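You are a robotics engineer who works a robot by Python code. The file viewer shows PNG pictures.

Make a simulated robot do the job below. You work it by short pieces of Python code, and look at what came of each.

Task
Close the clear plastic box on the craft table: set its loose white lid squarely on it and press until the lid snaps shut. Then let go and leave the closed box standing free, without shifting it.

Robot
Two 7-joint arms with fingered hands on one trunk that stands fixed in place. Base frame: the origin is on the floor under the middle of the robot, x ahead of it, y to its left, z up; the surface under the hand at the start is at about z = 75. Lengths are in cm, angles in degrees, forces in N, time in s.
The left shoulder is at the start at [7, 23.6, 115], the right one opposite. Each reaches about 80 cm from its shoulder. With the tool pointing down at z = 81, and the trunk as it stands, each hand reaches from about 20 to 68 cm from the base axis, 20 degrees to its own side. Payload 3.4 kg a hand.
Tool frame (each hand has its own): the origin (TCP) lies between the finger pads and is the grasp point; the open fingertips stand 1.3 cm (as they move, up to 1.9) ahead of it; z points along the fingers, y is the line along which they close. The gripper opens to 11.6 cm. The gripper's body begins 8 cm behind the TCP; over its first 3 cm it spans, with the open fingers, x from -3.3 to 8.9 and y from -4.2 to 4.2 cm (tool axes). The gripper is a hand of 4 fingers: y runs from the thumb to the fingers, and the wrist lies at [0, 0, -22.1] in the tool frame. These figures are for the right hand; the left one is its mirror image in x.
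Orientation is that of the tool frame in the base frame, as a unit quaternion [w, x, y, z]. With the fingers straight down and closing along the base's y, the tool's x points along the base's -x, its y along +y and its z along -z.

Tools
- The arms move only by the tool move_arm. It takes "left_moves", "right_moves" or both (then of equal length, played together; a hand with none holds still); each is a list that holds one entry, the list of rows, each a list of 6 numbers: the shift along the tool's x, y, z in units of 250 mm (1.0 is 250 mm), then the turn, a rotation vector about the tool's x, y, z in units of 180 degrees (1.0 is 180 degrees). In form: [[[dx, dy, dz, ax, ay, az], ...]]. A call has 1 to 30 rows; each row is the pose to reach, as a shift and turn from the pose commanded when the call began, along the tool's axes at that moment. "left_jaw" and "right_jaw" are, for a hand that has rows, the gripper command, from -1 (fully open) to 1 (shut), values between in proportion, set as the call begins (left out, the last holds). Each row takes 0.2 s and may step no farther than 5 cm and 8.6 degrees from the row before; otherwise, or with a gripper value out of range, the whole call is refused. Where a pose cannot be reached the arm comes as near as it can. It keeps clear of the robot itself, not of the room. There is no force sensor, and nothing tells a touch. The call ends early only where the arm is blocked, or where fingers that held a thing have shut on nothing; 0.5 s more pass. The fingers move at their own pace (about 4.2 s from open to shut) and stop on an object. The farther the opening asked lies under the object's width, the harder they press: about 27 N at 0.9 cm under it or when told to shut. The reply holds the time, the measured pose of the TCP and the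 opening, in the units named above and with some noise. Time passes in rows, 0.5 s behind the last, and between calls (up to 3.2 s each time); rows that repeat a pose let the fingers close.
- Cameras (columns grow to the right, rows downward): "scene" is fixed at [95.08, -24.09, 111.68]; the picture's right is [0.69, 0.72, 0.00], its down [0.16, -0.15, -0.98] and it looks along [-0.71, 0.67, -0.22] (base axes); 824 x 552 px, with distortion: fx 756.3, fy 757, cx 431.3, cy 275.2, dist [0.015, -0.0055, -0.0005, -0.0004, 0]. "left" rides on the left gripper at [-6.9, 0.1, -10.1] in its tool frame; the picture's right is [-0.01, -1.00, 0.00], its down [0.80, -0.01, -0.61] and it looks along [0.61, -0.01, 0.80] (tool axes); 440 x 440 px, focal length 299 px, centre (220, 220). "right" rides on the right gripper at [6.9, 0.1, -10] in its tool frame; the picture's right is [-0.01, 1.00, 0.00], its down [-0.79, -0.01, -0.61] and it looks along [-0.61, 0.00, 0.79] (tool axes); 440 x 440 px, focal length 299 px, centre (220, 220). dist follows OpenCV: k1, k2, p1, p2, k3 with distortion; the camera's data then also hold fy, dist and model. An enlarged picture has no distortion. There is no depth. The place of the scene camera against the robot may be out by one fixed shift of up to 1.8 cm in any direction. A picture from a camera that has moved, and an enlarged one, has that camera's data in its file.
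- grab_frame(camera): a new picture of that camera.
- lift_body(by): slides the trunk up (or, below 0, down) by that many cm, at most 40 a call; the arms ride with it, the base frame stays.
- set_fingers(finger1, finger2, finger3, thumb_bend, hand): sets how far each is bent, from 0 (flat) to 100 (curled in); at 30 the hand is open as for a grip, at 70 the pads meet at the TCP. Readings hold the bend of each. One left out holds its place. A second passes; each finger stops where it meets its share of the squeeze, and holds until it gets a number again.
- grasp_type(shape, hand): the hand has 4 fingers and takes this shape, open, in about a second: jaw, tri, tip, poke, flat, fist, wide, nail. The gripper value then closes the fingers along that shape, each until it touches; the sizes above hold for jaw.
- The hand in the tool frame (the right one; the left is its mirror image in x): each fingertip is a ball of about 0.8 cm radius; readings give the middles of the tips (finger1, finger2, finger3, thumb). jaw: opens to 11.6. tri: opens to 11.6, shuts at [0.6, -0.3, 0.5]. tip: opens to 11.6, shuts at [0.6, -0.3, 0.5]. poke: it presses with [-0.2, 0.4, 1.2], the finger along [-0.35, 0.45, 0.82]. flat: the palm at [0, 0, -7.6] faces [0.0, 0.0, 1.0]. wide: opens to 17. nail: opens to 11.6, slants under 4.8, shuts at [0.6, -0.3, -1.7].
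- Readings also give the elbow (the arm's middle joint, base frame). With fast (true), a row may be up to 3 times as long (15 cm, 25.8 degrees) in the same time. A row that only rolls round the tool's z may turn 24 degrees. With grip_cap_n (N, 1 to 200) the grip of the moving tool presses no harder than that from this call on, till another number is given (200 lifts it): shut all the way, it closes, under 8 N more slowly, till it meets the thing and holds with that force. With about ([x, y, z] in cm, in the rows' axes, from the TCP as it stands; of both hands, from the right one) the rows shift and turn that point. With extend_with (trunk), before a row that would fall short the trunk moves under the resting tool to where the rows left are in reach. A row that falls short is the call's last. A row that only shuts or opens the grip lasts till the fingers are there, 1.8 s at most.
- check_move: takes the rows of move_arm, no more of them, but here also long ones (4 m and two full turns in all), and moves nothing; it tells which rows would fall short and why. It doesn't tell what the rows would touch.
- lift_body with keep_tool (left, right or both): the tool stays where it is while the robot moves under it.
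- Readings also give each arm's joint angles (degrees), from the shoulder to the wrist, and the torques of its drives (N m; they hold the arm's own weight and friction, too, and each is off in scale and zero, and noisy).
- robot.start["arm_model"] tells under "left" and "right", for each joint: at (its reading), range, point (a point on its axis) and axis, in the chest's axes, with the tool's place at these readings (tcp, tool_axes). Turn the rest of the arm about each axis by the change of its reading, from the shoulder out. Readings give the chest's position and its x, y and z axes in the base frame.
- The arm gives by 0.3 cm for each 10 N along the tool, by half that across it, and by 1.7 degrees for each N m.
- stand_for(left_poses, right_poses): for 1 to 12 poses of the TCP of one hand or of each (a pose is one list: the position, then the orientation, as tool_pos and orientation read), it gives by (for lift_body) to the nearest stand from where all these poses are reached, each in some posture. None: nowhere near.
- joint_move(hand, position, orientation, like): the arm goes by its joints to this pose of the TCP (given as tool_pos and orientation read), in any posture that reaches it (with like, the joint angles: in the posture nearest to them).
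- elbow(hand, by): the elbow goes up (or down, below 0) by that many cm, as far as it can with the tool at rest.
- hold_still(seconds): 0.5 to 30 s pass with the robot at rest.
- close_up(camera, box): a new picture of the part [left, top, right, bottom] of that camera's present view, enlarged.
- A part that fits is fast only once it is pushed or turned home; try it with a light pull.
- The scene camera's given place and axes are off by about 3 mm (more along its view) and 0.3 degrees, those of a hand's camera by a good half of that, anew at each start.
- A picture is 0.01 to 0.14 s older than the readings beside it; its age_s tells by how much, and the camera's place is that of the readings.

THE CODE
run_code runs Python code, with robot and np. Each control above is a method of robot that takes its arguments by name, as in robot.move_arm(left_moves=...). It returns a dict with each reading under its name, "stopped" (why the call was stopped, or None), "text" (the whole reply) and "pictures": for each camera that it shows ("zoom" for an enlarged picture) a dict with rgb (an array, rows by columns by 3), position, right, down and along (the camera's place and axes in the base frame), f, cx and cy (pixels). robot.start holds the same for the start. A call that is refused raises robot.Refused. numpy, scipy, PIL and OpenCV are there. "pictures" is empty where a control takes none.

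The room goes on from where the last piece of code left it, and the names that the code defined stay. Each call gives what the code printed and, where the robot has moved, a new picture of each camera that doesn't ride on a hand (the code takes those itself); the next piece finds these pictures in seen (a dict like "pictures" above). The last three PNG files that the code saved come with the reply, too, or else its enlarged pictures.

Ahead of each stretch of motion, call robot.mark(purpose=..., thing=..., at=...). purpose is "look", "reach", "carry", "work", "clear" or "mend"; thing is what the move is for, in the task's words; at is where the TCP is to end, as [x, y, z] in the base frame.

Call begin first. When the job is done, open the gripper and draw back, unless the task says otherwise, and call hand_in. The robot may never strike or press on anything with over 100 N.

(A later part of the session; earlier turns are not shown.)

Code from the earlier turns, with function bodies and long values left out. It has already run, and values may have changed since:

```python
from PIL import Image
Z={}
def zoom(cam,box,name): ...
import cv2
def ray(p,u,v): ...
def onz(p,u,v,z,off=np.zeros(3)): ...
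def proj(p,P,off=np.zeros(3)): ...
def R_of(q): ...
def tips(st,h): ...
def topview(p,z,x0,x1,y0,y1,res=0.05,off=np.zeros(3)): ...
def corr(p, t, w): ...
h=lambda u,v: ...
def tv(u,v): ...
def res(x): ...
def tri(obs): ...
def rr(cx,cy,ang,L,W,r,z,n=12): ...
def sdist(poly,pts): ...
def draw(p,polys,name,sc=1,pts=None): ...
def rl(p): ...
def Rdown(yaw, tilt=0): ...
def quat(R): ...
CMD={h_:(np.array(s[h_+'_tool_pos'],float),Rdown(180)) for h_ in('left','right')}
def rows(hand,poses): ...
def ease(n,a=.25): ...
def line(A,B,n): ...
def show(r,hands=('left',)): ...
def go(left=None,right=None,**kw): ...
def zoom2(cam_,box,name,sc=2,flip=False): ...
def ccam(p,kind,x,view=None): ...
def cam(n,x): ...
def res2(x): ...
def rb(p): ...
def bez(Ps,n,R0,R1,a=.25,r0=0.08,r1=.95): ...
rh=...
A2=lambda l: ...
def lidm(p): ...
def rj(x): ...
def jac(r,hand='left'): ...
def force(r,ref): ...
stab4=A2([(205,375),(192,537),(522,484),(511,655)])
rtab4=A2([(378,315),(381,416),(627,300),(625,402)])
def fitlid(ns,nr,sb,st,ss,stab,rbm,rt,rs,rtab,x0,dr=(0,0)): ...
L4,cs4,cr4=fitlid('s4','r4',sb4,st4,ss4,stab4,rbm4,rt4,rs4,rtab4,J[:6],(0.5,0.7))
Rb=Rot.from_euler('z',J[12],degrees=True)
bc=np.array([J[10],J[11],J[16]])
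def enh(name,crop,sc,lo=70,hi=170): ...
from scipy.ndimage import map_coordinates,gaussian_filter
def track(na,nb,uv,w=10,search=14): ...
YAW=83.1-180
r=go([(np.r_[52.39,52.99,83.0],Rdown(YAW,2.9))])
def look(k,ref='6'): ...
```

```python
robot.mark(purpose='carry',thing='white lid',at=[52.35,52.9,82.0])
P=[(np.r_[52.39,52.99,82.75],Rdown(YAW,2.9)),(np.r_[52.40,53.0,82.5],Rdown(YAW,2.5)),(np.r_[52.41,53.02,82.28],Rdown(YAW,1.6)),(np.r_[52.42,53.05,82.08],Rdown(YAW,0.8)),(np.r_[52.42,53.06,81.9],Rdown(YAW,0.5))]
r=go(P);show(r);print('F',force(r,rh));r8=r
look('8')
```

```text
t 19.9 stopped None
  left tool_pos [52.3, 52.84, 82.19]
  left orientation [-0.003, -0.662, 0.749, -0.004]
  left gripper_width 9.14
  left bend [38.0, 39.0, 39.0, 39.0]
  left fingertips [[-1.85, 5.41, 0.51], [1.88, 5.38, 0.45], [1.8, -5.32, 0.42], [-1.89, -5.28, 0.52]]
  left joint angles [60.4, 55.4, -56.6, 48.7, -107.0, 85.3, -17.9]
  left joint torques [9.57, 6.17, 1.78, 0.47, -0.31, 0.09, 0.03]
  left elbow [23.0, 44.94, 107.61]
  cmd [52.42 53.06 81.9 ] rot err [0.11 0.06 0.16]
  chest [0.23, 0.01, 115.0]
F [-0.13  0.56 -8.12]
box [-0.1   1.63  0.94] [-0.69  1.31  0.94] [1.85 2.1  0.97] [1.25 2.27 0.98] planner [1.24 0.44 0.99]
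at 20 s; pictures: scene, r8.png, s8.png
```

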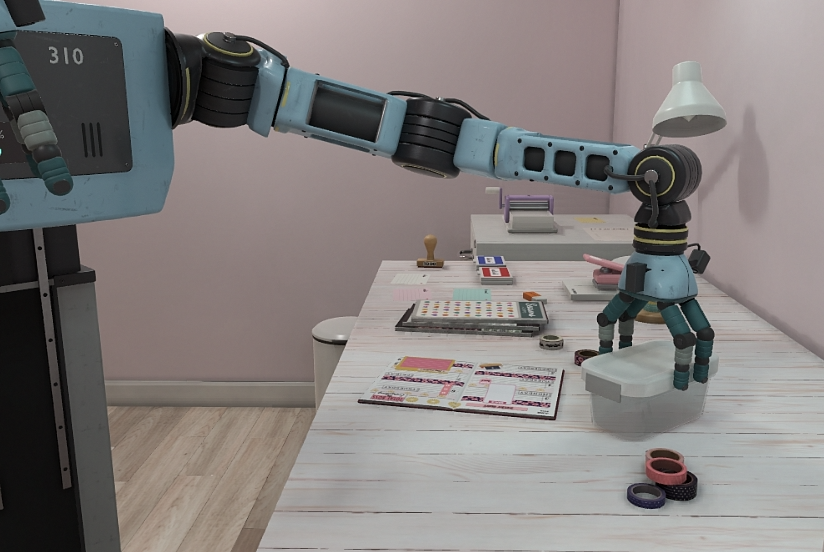

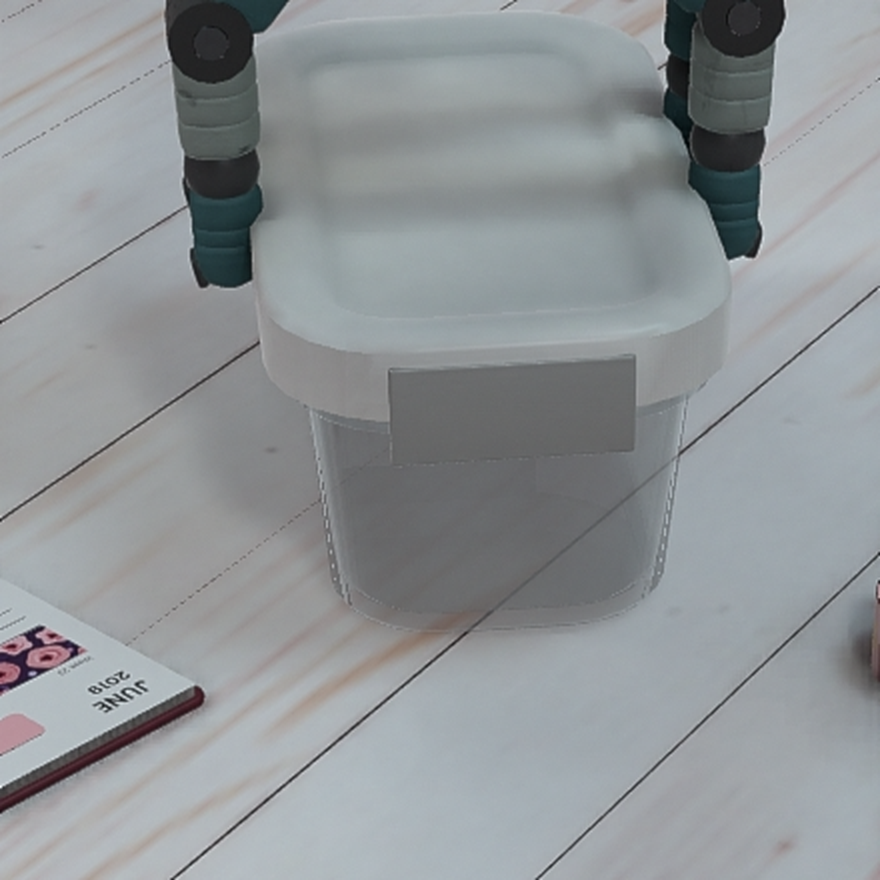

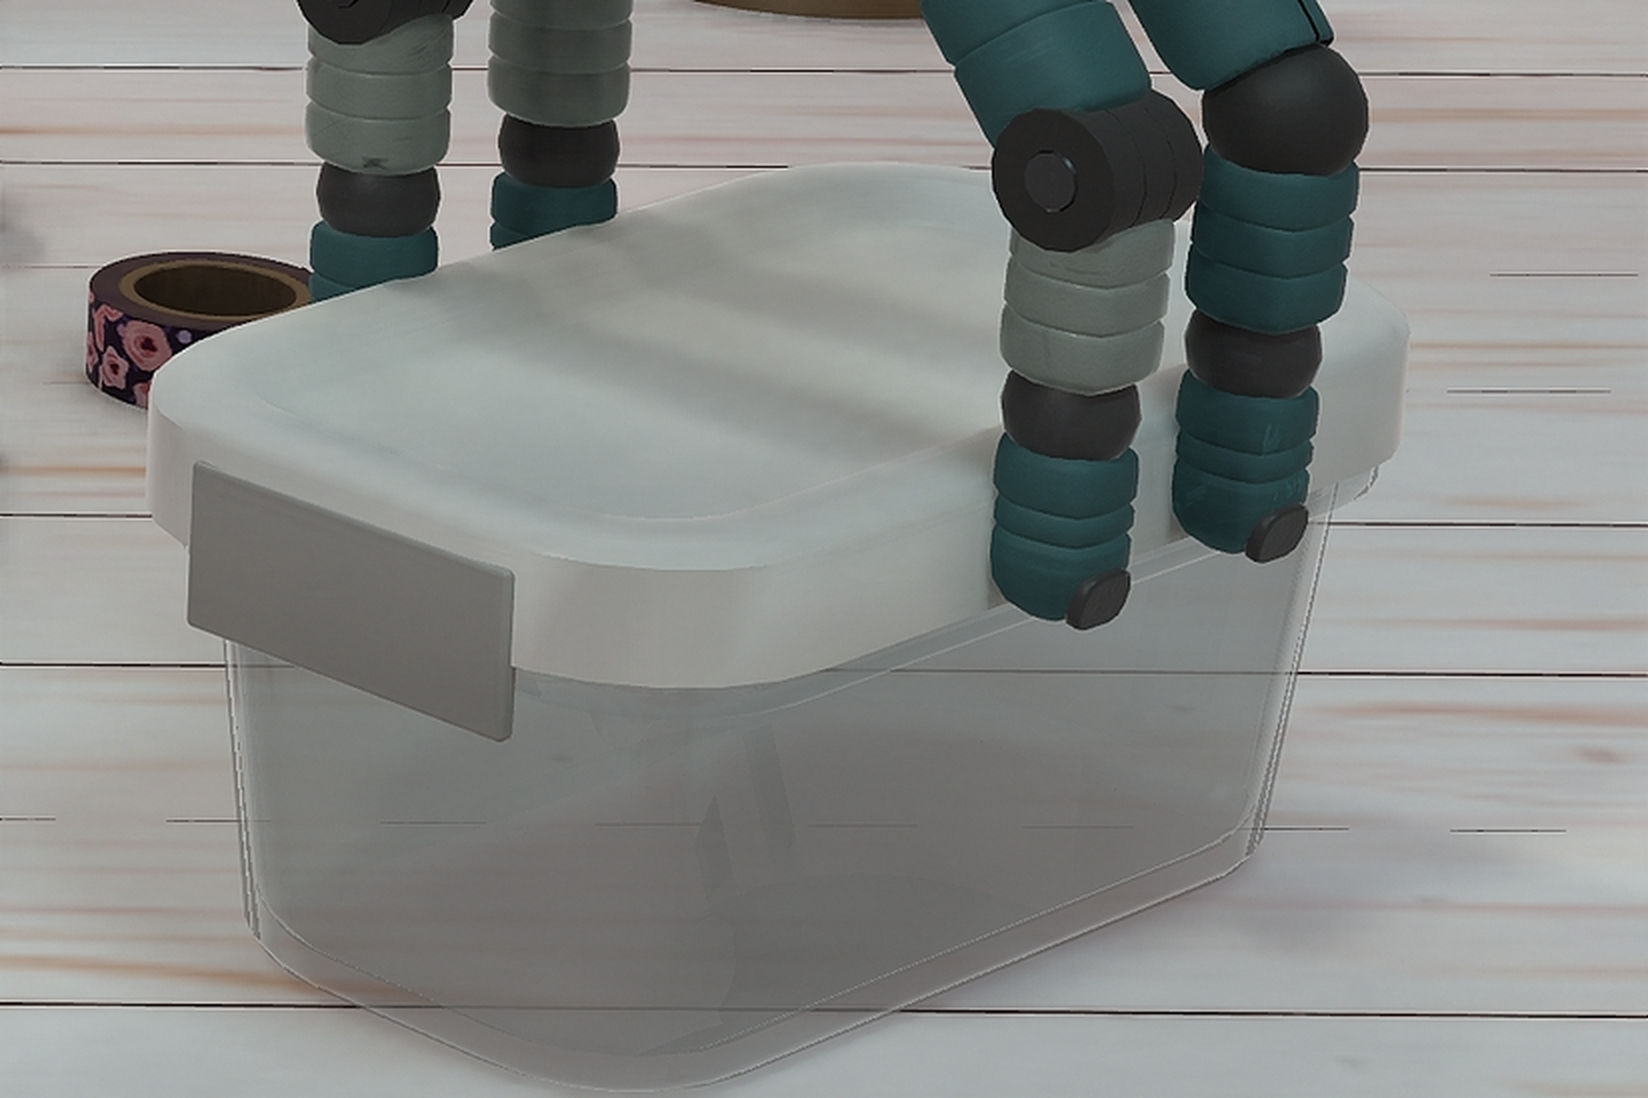

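```python
sb8=A2([(146,503),(159,527),(186,546),(520,667),(600,683),(680,689),(760,685),(830,669),(920,635),(1000,605),(1160,547),(1330,484),(1390,459)])
st8=A2([(158,407),(195,432),(530,552),(600,565),(680,571),(760,567),(830,551)])
ss8=A2([(149,420),(147,480),(1408,340),(1401,420)])
stab8=A2([(195,462),(188,623),(511,572),(504,741)])
rbm8=A2([(268,380),(286,398),(320,412),(360,419),(388,421),(638,406),(675,398),(705,384),(724,362)])
rt8=A2([(260,310),(278,329),(308,343),(350,351),(660,336),(695,327),(722,307)])
rs8=A2([(252,285),(260,350),(731,295),(729,340)])
rtab8=A2([(389,368),(392,467),(636,354),(634,451)])
L8,cs8,cr8=fitlid('s8','r8',sb8,st8,ss8,stab8,rbm8,rt8,rs8,rtab8,L4,(1.2,0.6))
print('in box frame',Rb.inv().apply(L8[:3]-bc))
zoom2('scene',[580,340,722,435],'s8b');enh('s8b',(0,110,824,420),2,60,180)
enh('r8',(110,140,380,260),6)
zoom2('left',[0,0,440,440],'l8')
```

```text
lid [52.44 53.03 80.76 83.08 -0.45 -0.08] rms 0.7397369777865616
in box frame [-0.16  0.06  0.03]
at 20 s; pictures: s8be.png, r8e.png, l8.png
```

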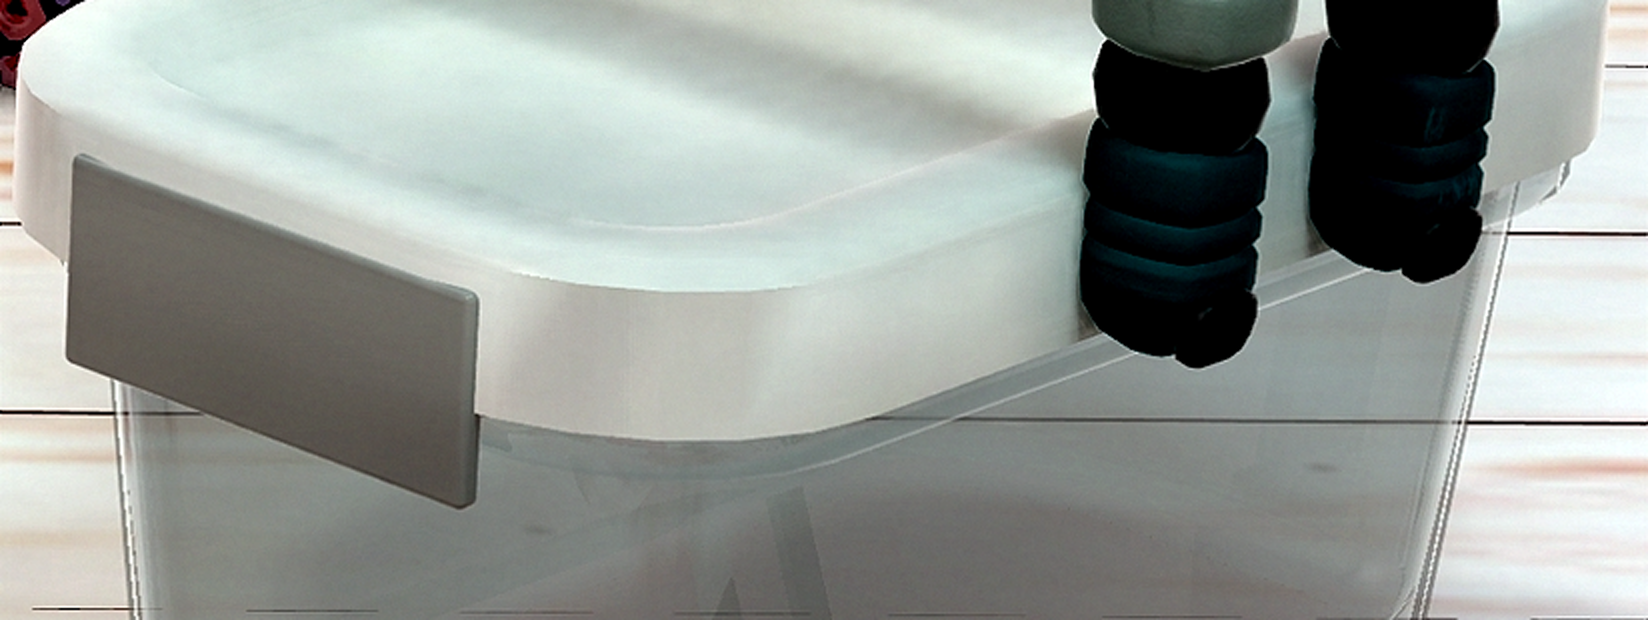

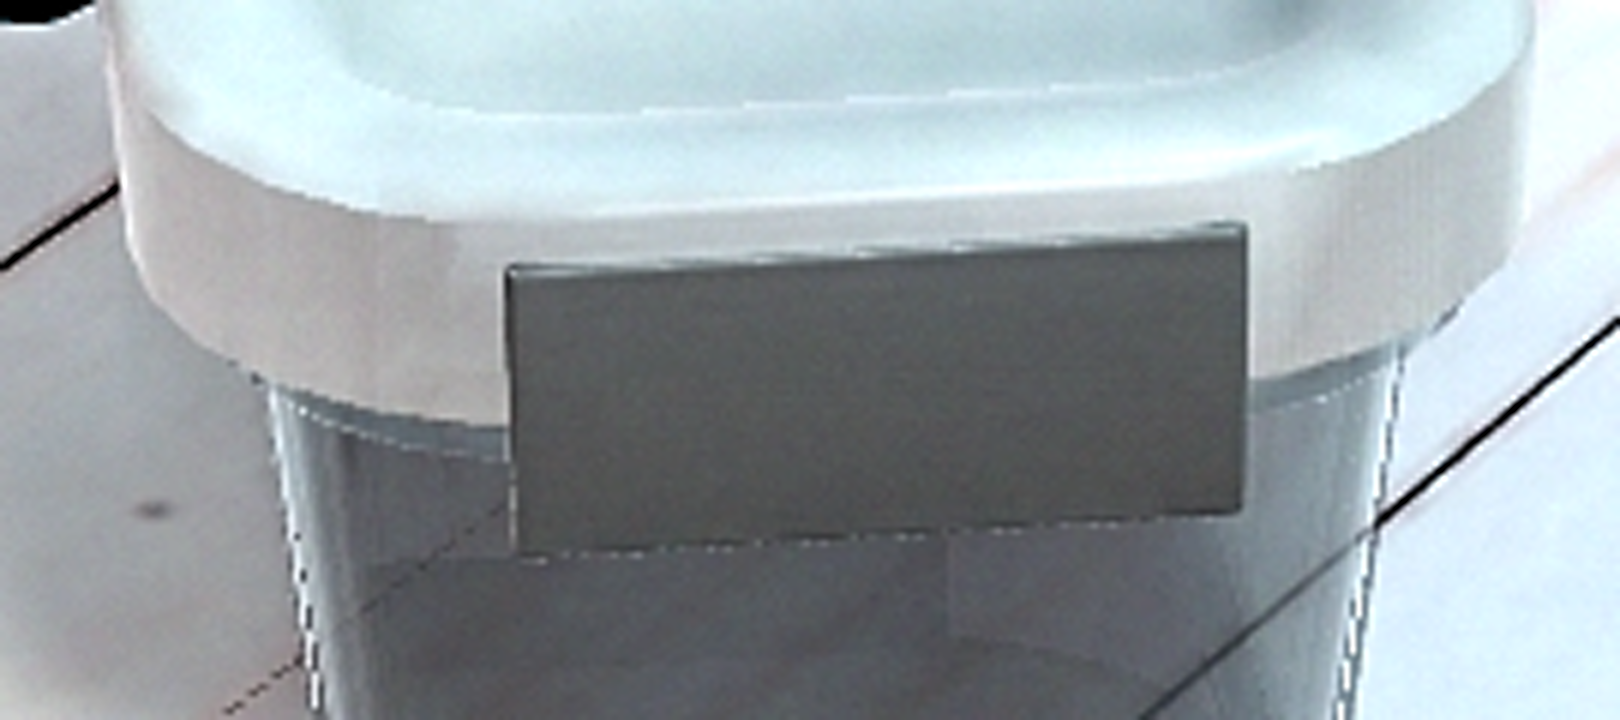

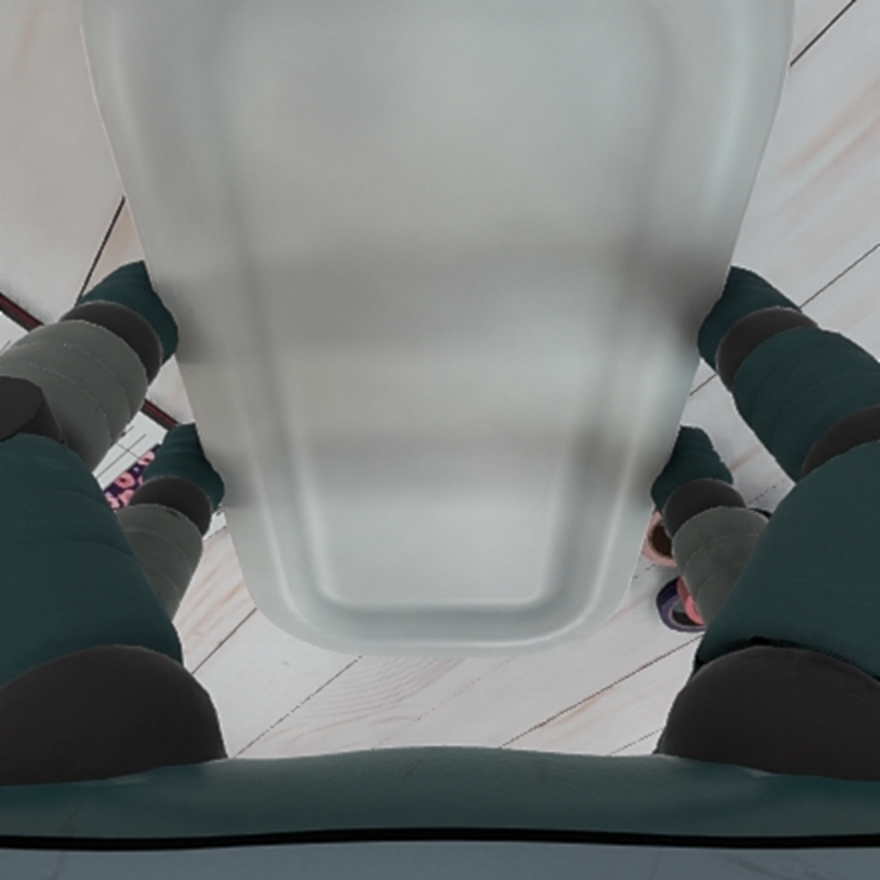

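```python
robot.mark(purpose='work',thing='white lid',at=[52.35,52.9,81.2])
R1=Rdown(YAW,0.5)
P=[(np.r_[52.42+.1*t,53.06+.1*t,81.9-0.95*t],R1) for t in(.25,.5,.75,1)]
r=go(P);show(r);print('F',force(r,rh));r9=r
look('9')
print('tab',[track('s8','s9',uv,7,45) for uv in stab8],track('s8','s9',(698,162),10,45))
```

```text
t 21.1 stopped None
  left tool_pos [52.55, 52.99, 81.31]
  left orientation [-0.003, -0.662, 0.749, -0.003]
  left gripper_width 9.15
  left bend [38.0, 38.0, 39.0, 39.0]
  left fingertips [[-1.85, 5.41, 0.51], [1.88, 5.38, 0.45], [1.8, -5.32, 0.42], [-1.89, -5.28, 0.52]]
  left joint angles [60.3, 54.1, -56.9, 46.3, -107.4, 84.2, -18.9]
  left joint torques [11.42, 6.13, 2.07, 0.24, -0.66, -0.63, 0.05]
  left elbow [23.19, 44.18, 107.51]
  cmd [52.52 53.16 80.95] rot err [ 0.03 -0.01  0.16]
  chest [0.29, -0.01, 115.05]
F [ 2.8   2.69 -7.77]
box [4.82 1.93 0.95] [2.99 0.71 0.88] [ 2.07 -1.65  0.95] [ 1.84 -0.38  0.99] planner [-0.69 -0.1   0.99]
tab [array([ 6.77, 34.22,  0.99]), array([ 6.4 , 33.74,  0.99]), array([ 6.71, 36.78,  0.99]), array([ 6.21, 36.23,  0.99])] [ 5.26 36.81  0.91]
at 21 s; pictures: scene, r9.png, s9.png
```

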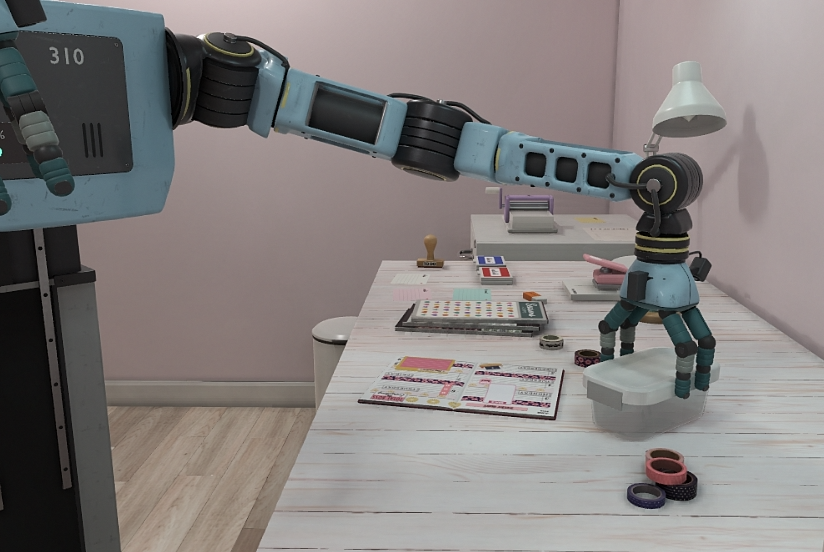

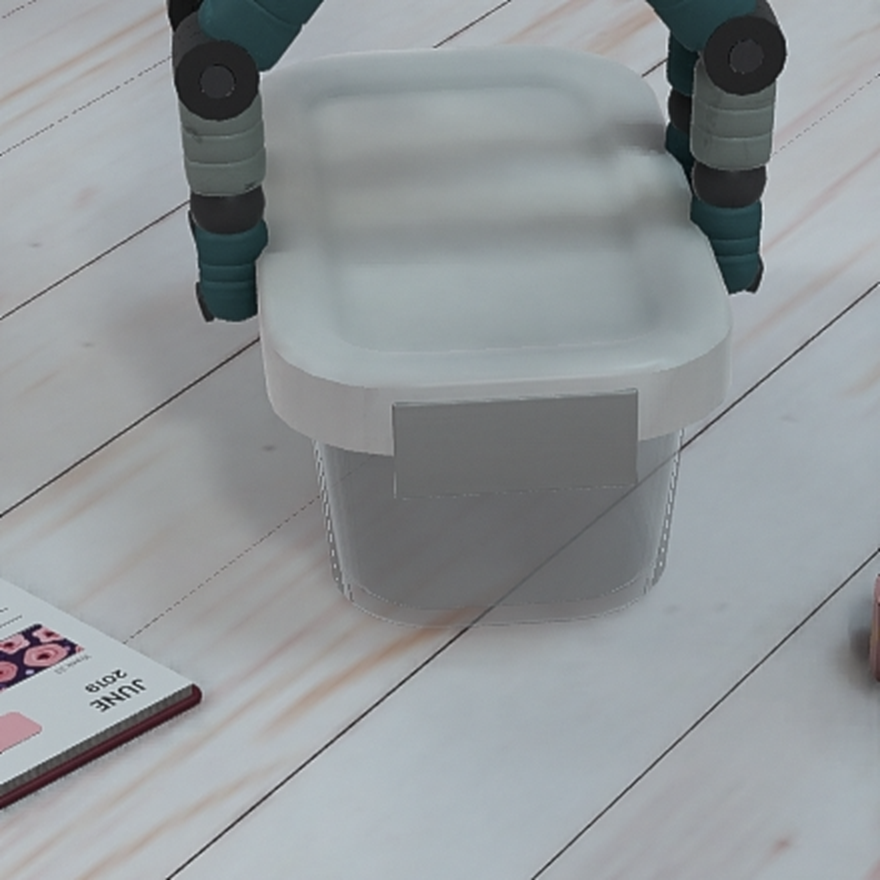

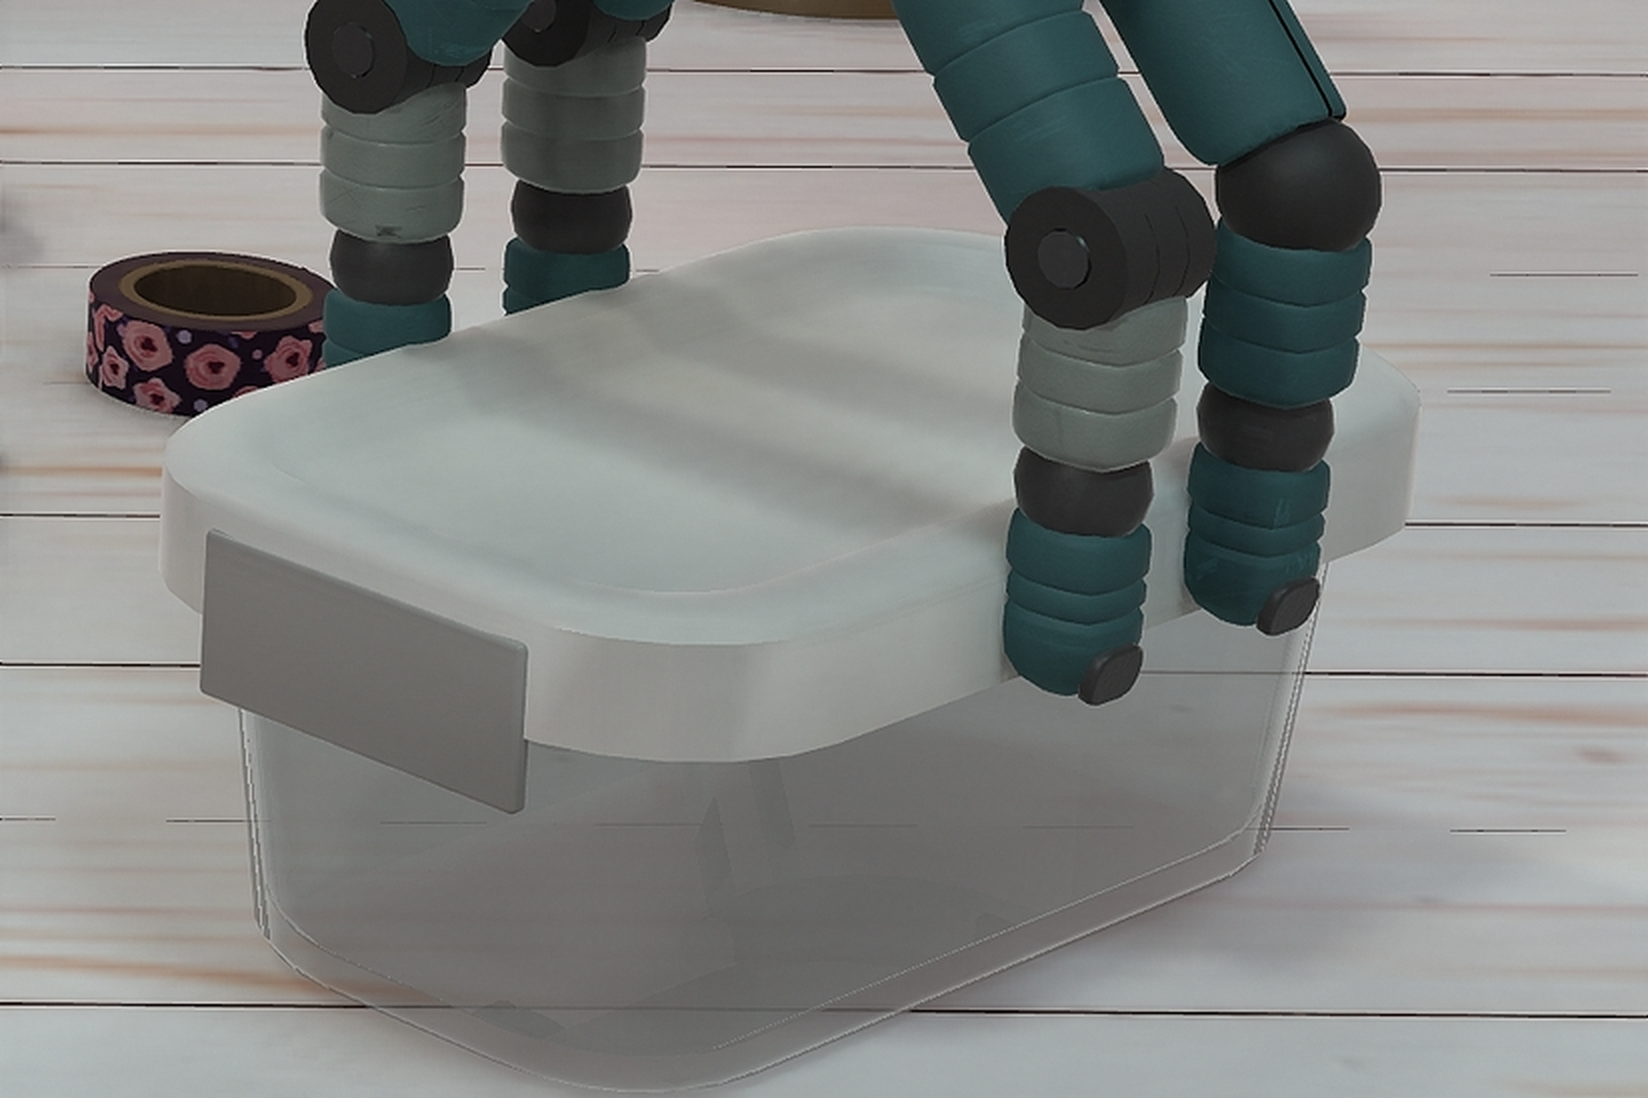

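```python
robot.mark(purpose='work',thing='white lid',at=[52.45,52.95,80.9])
P=[(np.r_[52.52-.02*t,53.16-.02*t,80.95-1.0*t],R1) for t in(.25,.5,.75,1)]
r=go(P);show(r);print('F',force(r,rh));r10=r
look('10')
stab9=stab8+[6.5,35]
print('tab',[track('s9','s10',uv,7,45) for uv in stab9],track('s9','s10',(703,198),10,45))
zoom2('left',[0,0,440,440],'l10')
```

```text
t 22.1 stopped None
  left tool_pos [52.42, 52.9, 81.27]
  left orientation [-0.003, -0.663, 0.749, -0.004]
  left gripper_width 9.11
  left bend [38.0, 39.0, 39.0, 39.0]
  left fingertips [[-1.85, 5.41, 0.51], [1.88, 5.38, 0.45], [1.8, -5.32, 0.42], [-1.89, -5.28, 0.52]]
  left joint angles [60.4, 53.3, -57.0, 44.8, -107.5, 83.7, -19.6]
  left joint torques [-0.02, -0.45, -1.34, -0.32, 0.53, 0.82, -0.07]
  left elbow [23.78, 44.21, 107.62]
  cmd [52.5  53.14 79.95] rot err [0.11 0.06 0.07]
  chest [-0.14, -0.3, 115.01]
F [ -2.02  -4.64 -26.8 ]
box [1.82 2.66 0.94] [-0.84  0.93  0.88] [3.9  2.18 0.97] [2.93 2.84 0.99] planner [2.65 1.01 0.99]
tab [array([-3.26,  0.7 ,  0.99]), array([-2.97,  0.64,  0.99]), array([-3.21,  0.4 ,  0.99]), array([-3.04,  0.03,  0.99])] [-4.01  0.03  0.99]
at 22 s; pictures: scene, r10.png, s10.png, l10.png
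```

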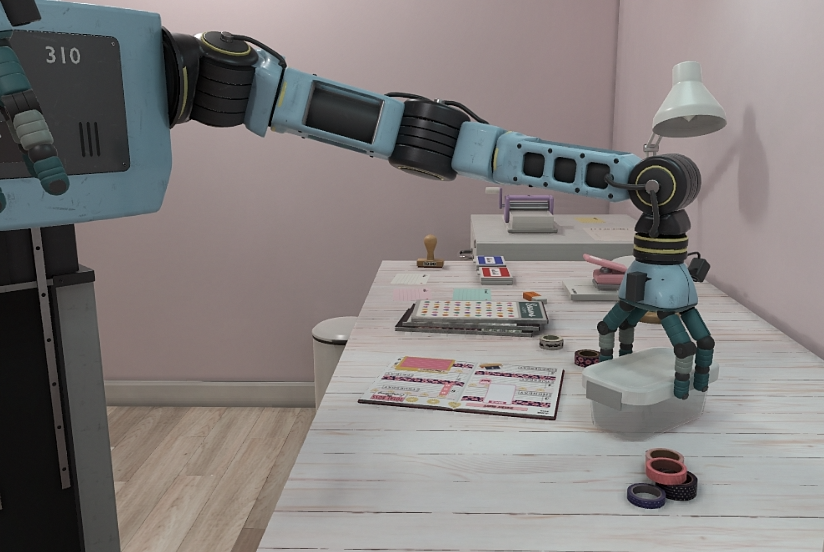

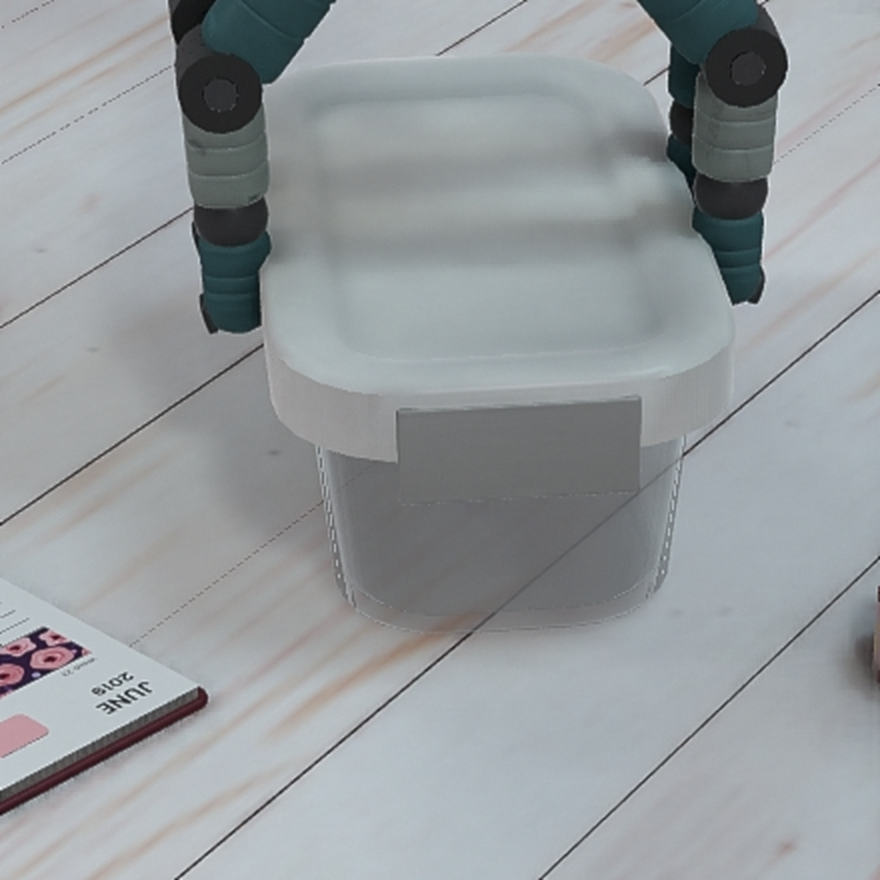

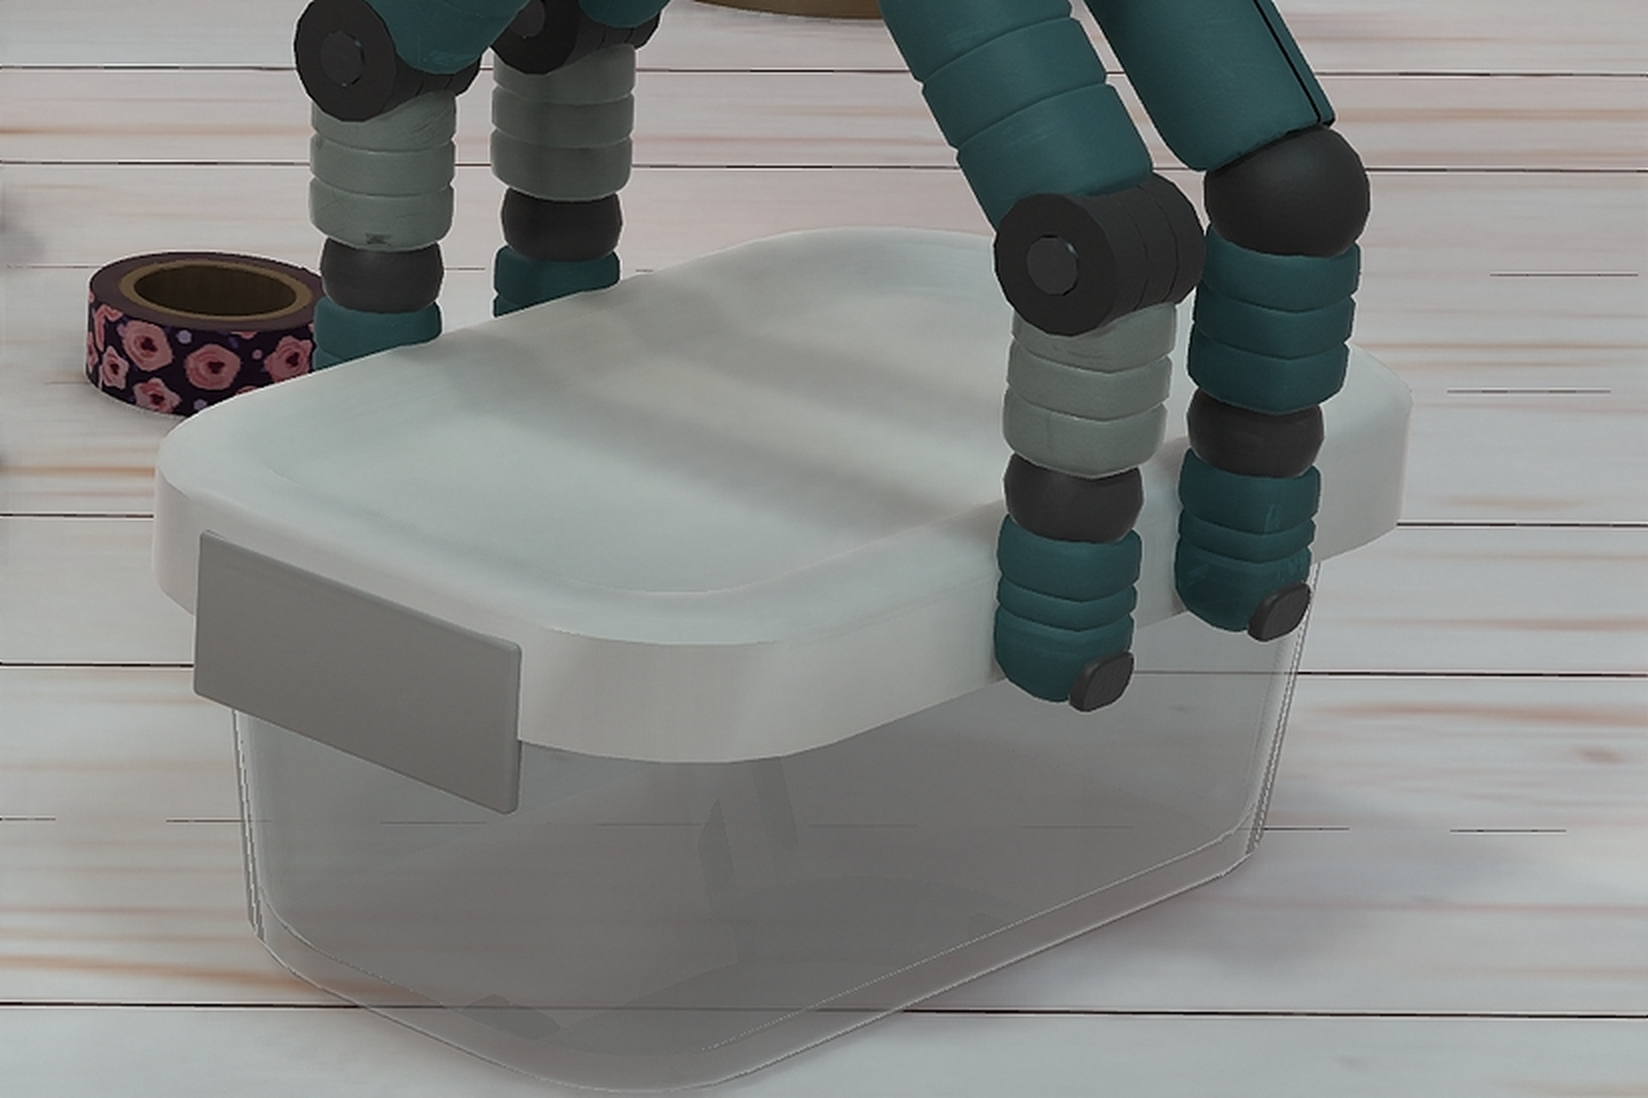

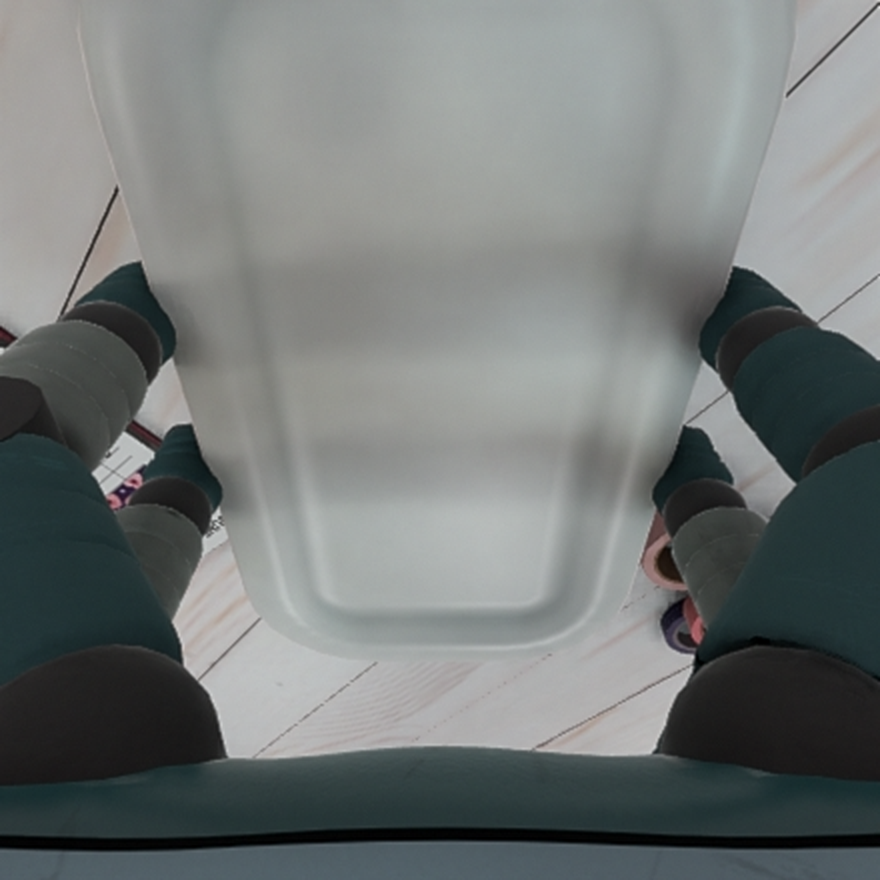

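```python
robot.mark(purpose='work',thing='white lid',at=[52.45,52.95,81.1])
P=[(np.r_[52.5+.1*t,53.14+.16*t,79.95-0.75*t],R1) for t in(.34,.67,1)]
r=go(P);show(r);print('F',force(r,rh));r11=r
look('11')
print('tab',[track('s9','s11',uv,7,45) for uv in stab9],track('s9','s11',(703,198),10,45))
```

```text
t 23.3 stopped None
  left tool_pos [52.54, 52.84, 81.0]
  left orientation [0.0, -0.663, 0.748, -0.005]
  left gripper_width 9.1
  left bend [38.0, 38.0, 39.0, 39.0]
  left fingertips [[-1.85, 5.41, 0.51], [1.88, 5.38, 0.45], [1.8, -5.32, 0.42], [-1.89, -5.28, 0.52]]
  left joint angles [60.9, 52.2, -57.1, 42.5, -107.7, 83.4, -20.7]
  left joint torques [-5.42, -2.32, -2.63, -1.38, 0.1, -0.41, -0.03]
  left elbow [23.81, 43.67, 107.61]
  cmd [52.6 53.3 79.2] rot err [ 0.43 -0.12 -0.  ]
  chest [-0.24, -0.39, 115.11]
F [  3.1   -1.9  -41.04]
box [1.15 1.71 0.95] [-0.94  0.8   0.9 ] [5.92 3.18 0.96] [5.02 3.15 0.99] planner [4.57 1.59 0.99]
tab [array([-3.44,  1.07,  0.98]), array([-3.27,  0.99,  0.99]), array([-3.24,  0.72,  0.99]), array([-3.19,  0.37,  0.97])] [-4.17  0.24  0.99]
at 23 s; pictures: scene, r11.png, s11.png
```

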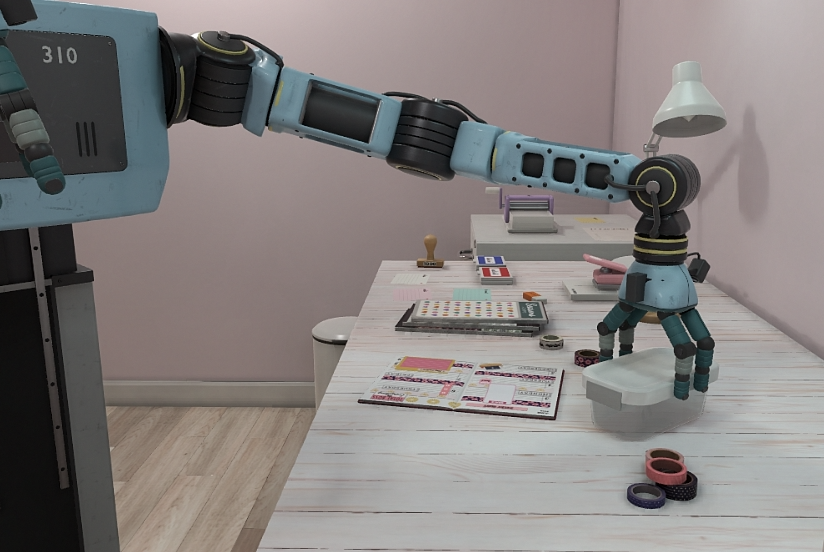

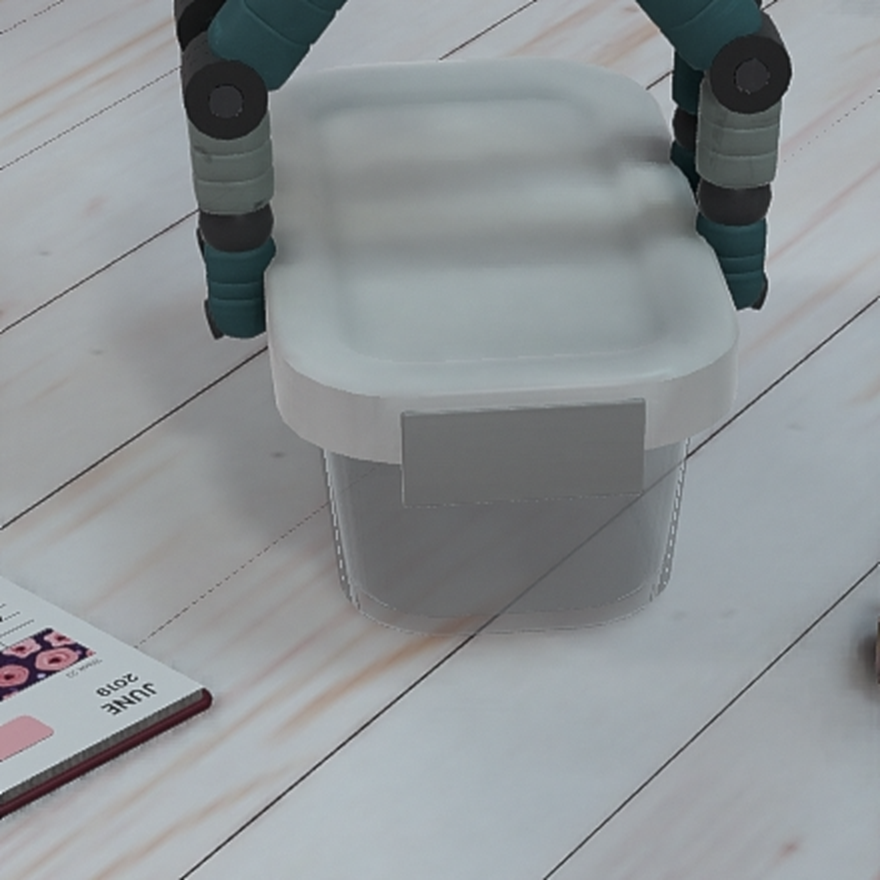

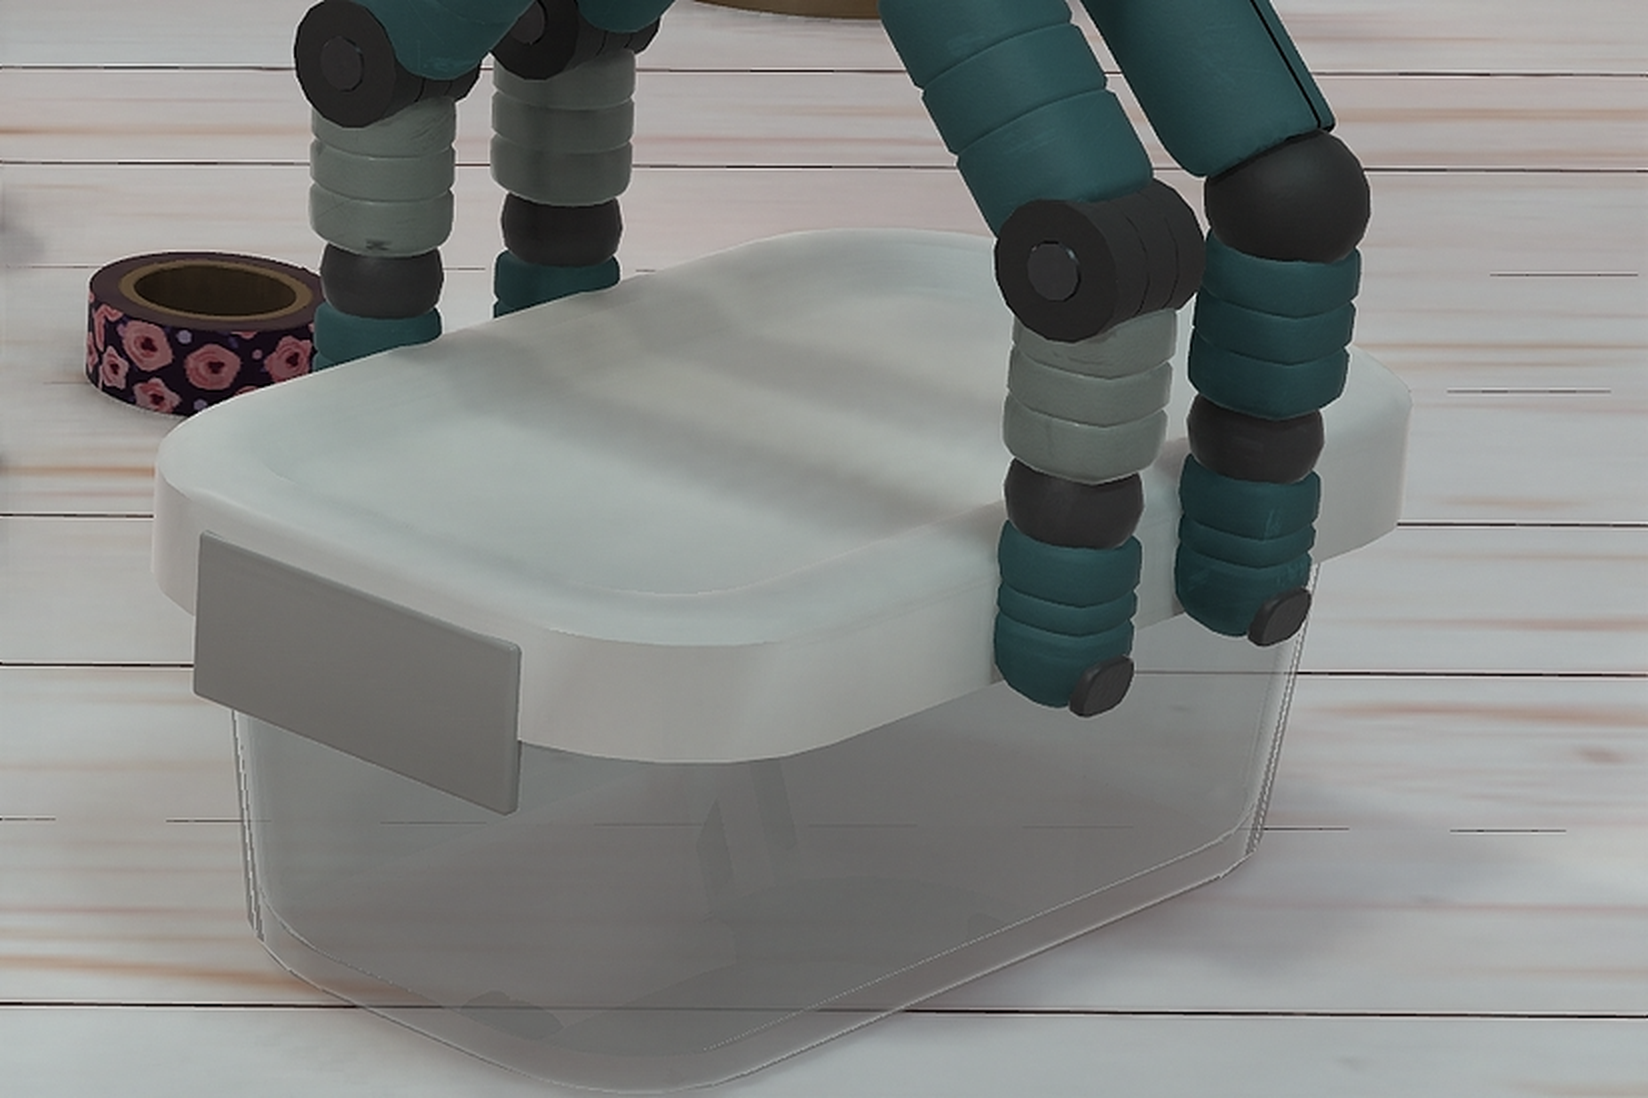

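```python
robot.mark(purpose='work',thing='white lid',at=[52.45,52.9,81.7])
a=CMD['left'][0];b=np.array([52.42,53.08,81.15])
P=[(a+(b-a)*t,R1) for t in(.2,.5,.8,1)]+[(np.r_[52.42,53.08,81.42],R1),(np.r_[52.42,53.08,81.62],R1)]
r=go(P);show(r);print('F',force(r,rh));r12=r
look('12')
print('tab',[track('s9','s12',uv,7,45) for uv in stab9],track('s9','s12',(703,198),10,45))
print('box',track('s9','s12',(135,467),10,30),track('s9','s12',(628,426),10,30))
```

```text
t 25.0 stopped None
  left tool_pos [52.35, 52.95, 81.71]
  left orientation [-0.005, -0.663, 0.749, -0.001]
  left gripper_width 9.11
  left bend [38.0, 39.0, 39.0, 39.0]
  left fingertips [[-1.85, 5.41, 0.51], [1.88, 5.38, 0.45], [1.8, -5.32, 0.42], [-1.89, -5.28, 0.52]]
  left joint angles [60.3, 55.1, -56.9, 48.1, -107.0, 85.1, -18.1]
  left joint torques [14.65, 7.07, 3.18, 0.89, -0.11, 0.1, -0.01]
  left elbow [23.09, 44.74, 107.97]
  cmd [52.42 53.08 81.62] rot err [-0.29  0.    0.07]
  chest [0.29, 0.12, 115.0]
F [-0.16  0.07  0.62]
box [ -1.55 -14.     0.91] [-11.33   6.95   0.71] [-1.98 -4.31  0.91] [-1.88 -4.57  0.97] planner [-0.27  1.62  0.99]
tab [array([ -5.78, -15.44,   0.99]), array([-19.55, -25.08,   0.81]), array([ -6.15, -15.12,   1.  ]), array([ -6.35, -15.44,   0.98])] [ -6.05 -13.6    0.96]
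box [ -6.27 -15.51   0.92] [ -7.11 -15.46   0.74]
at 25 s; pictures: scene, r12.png, s12.png
```

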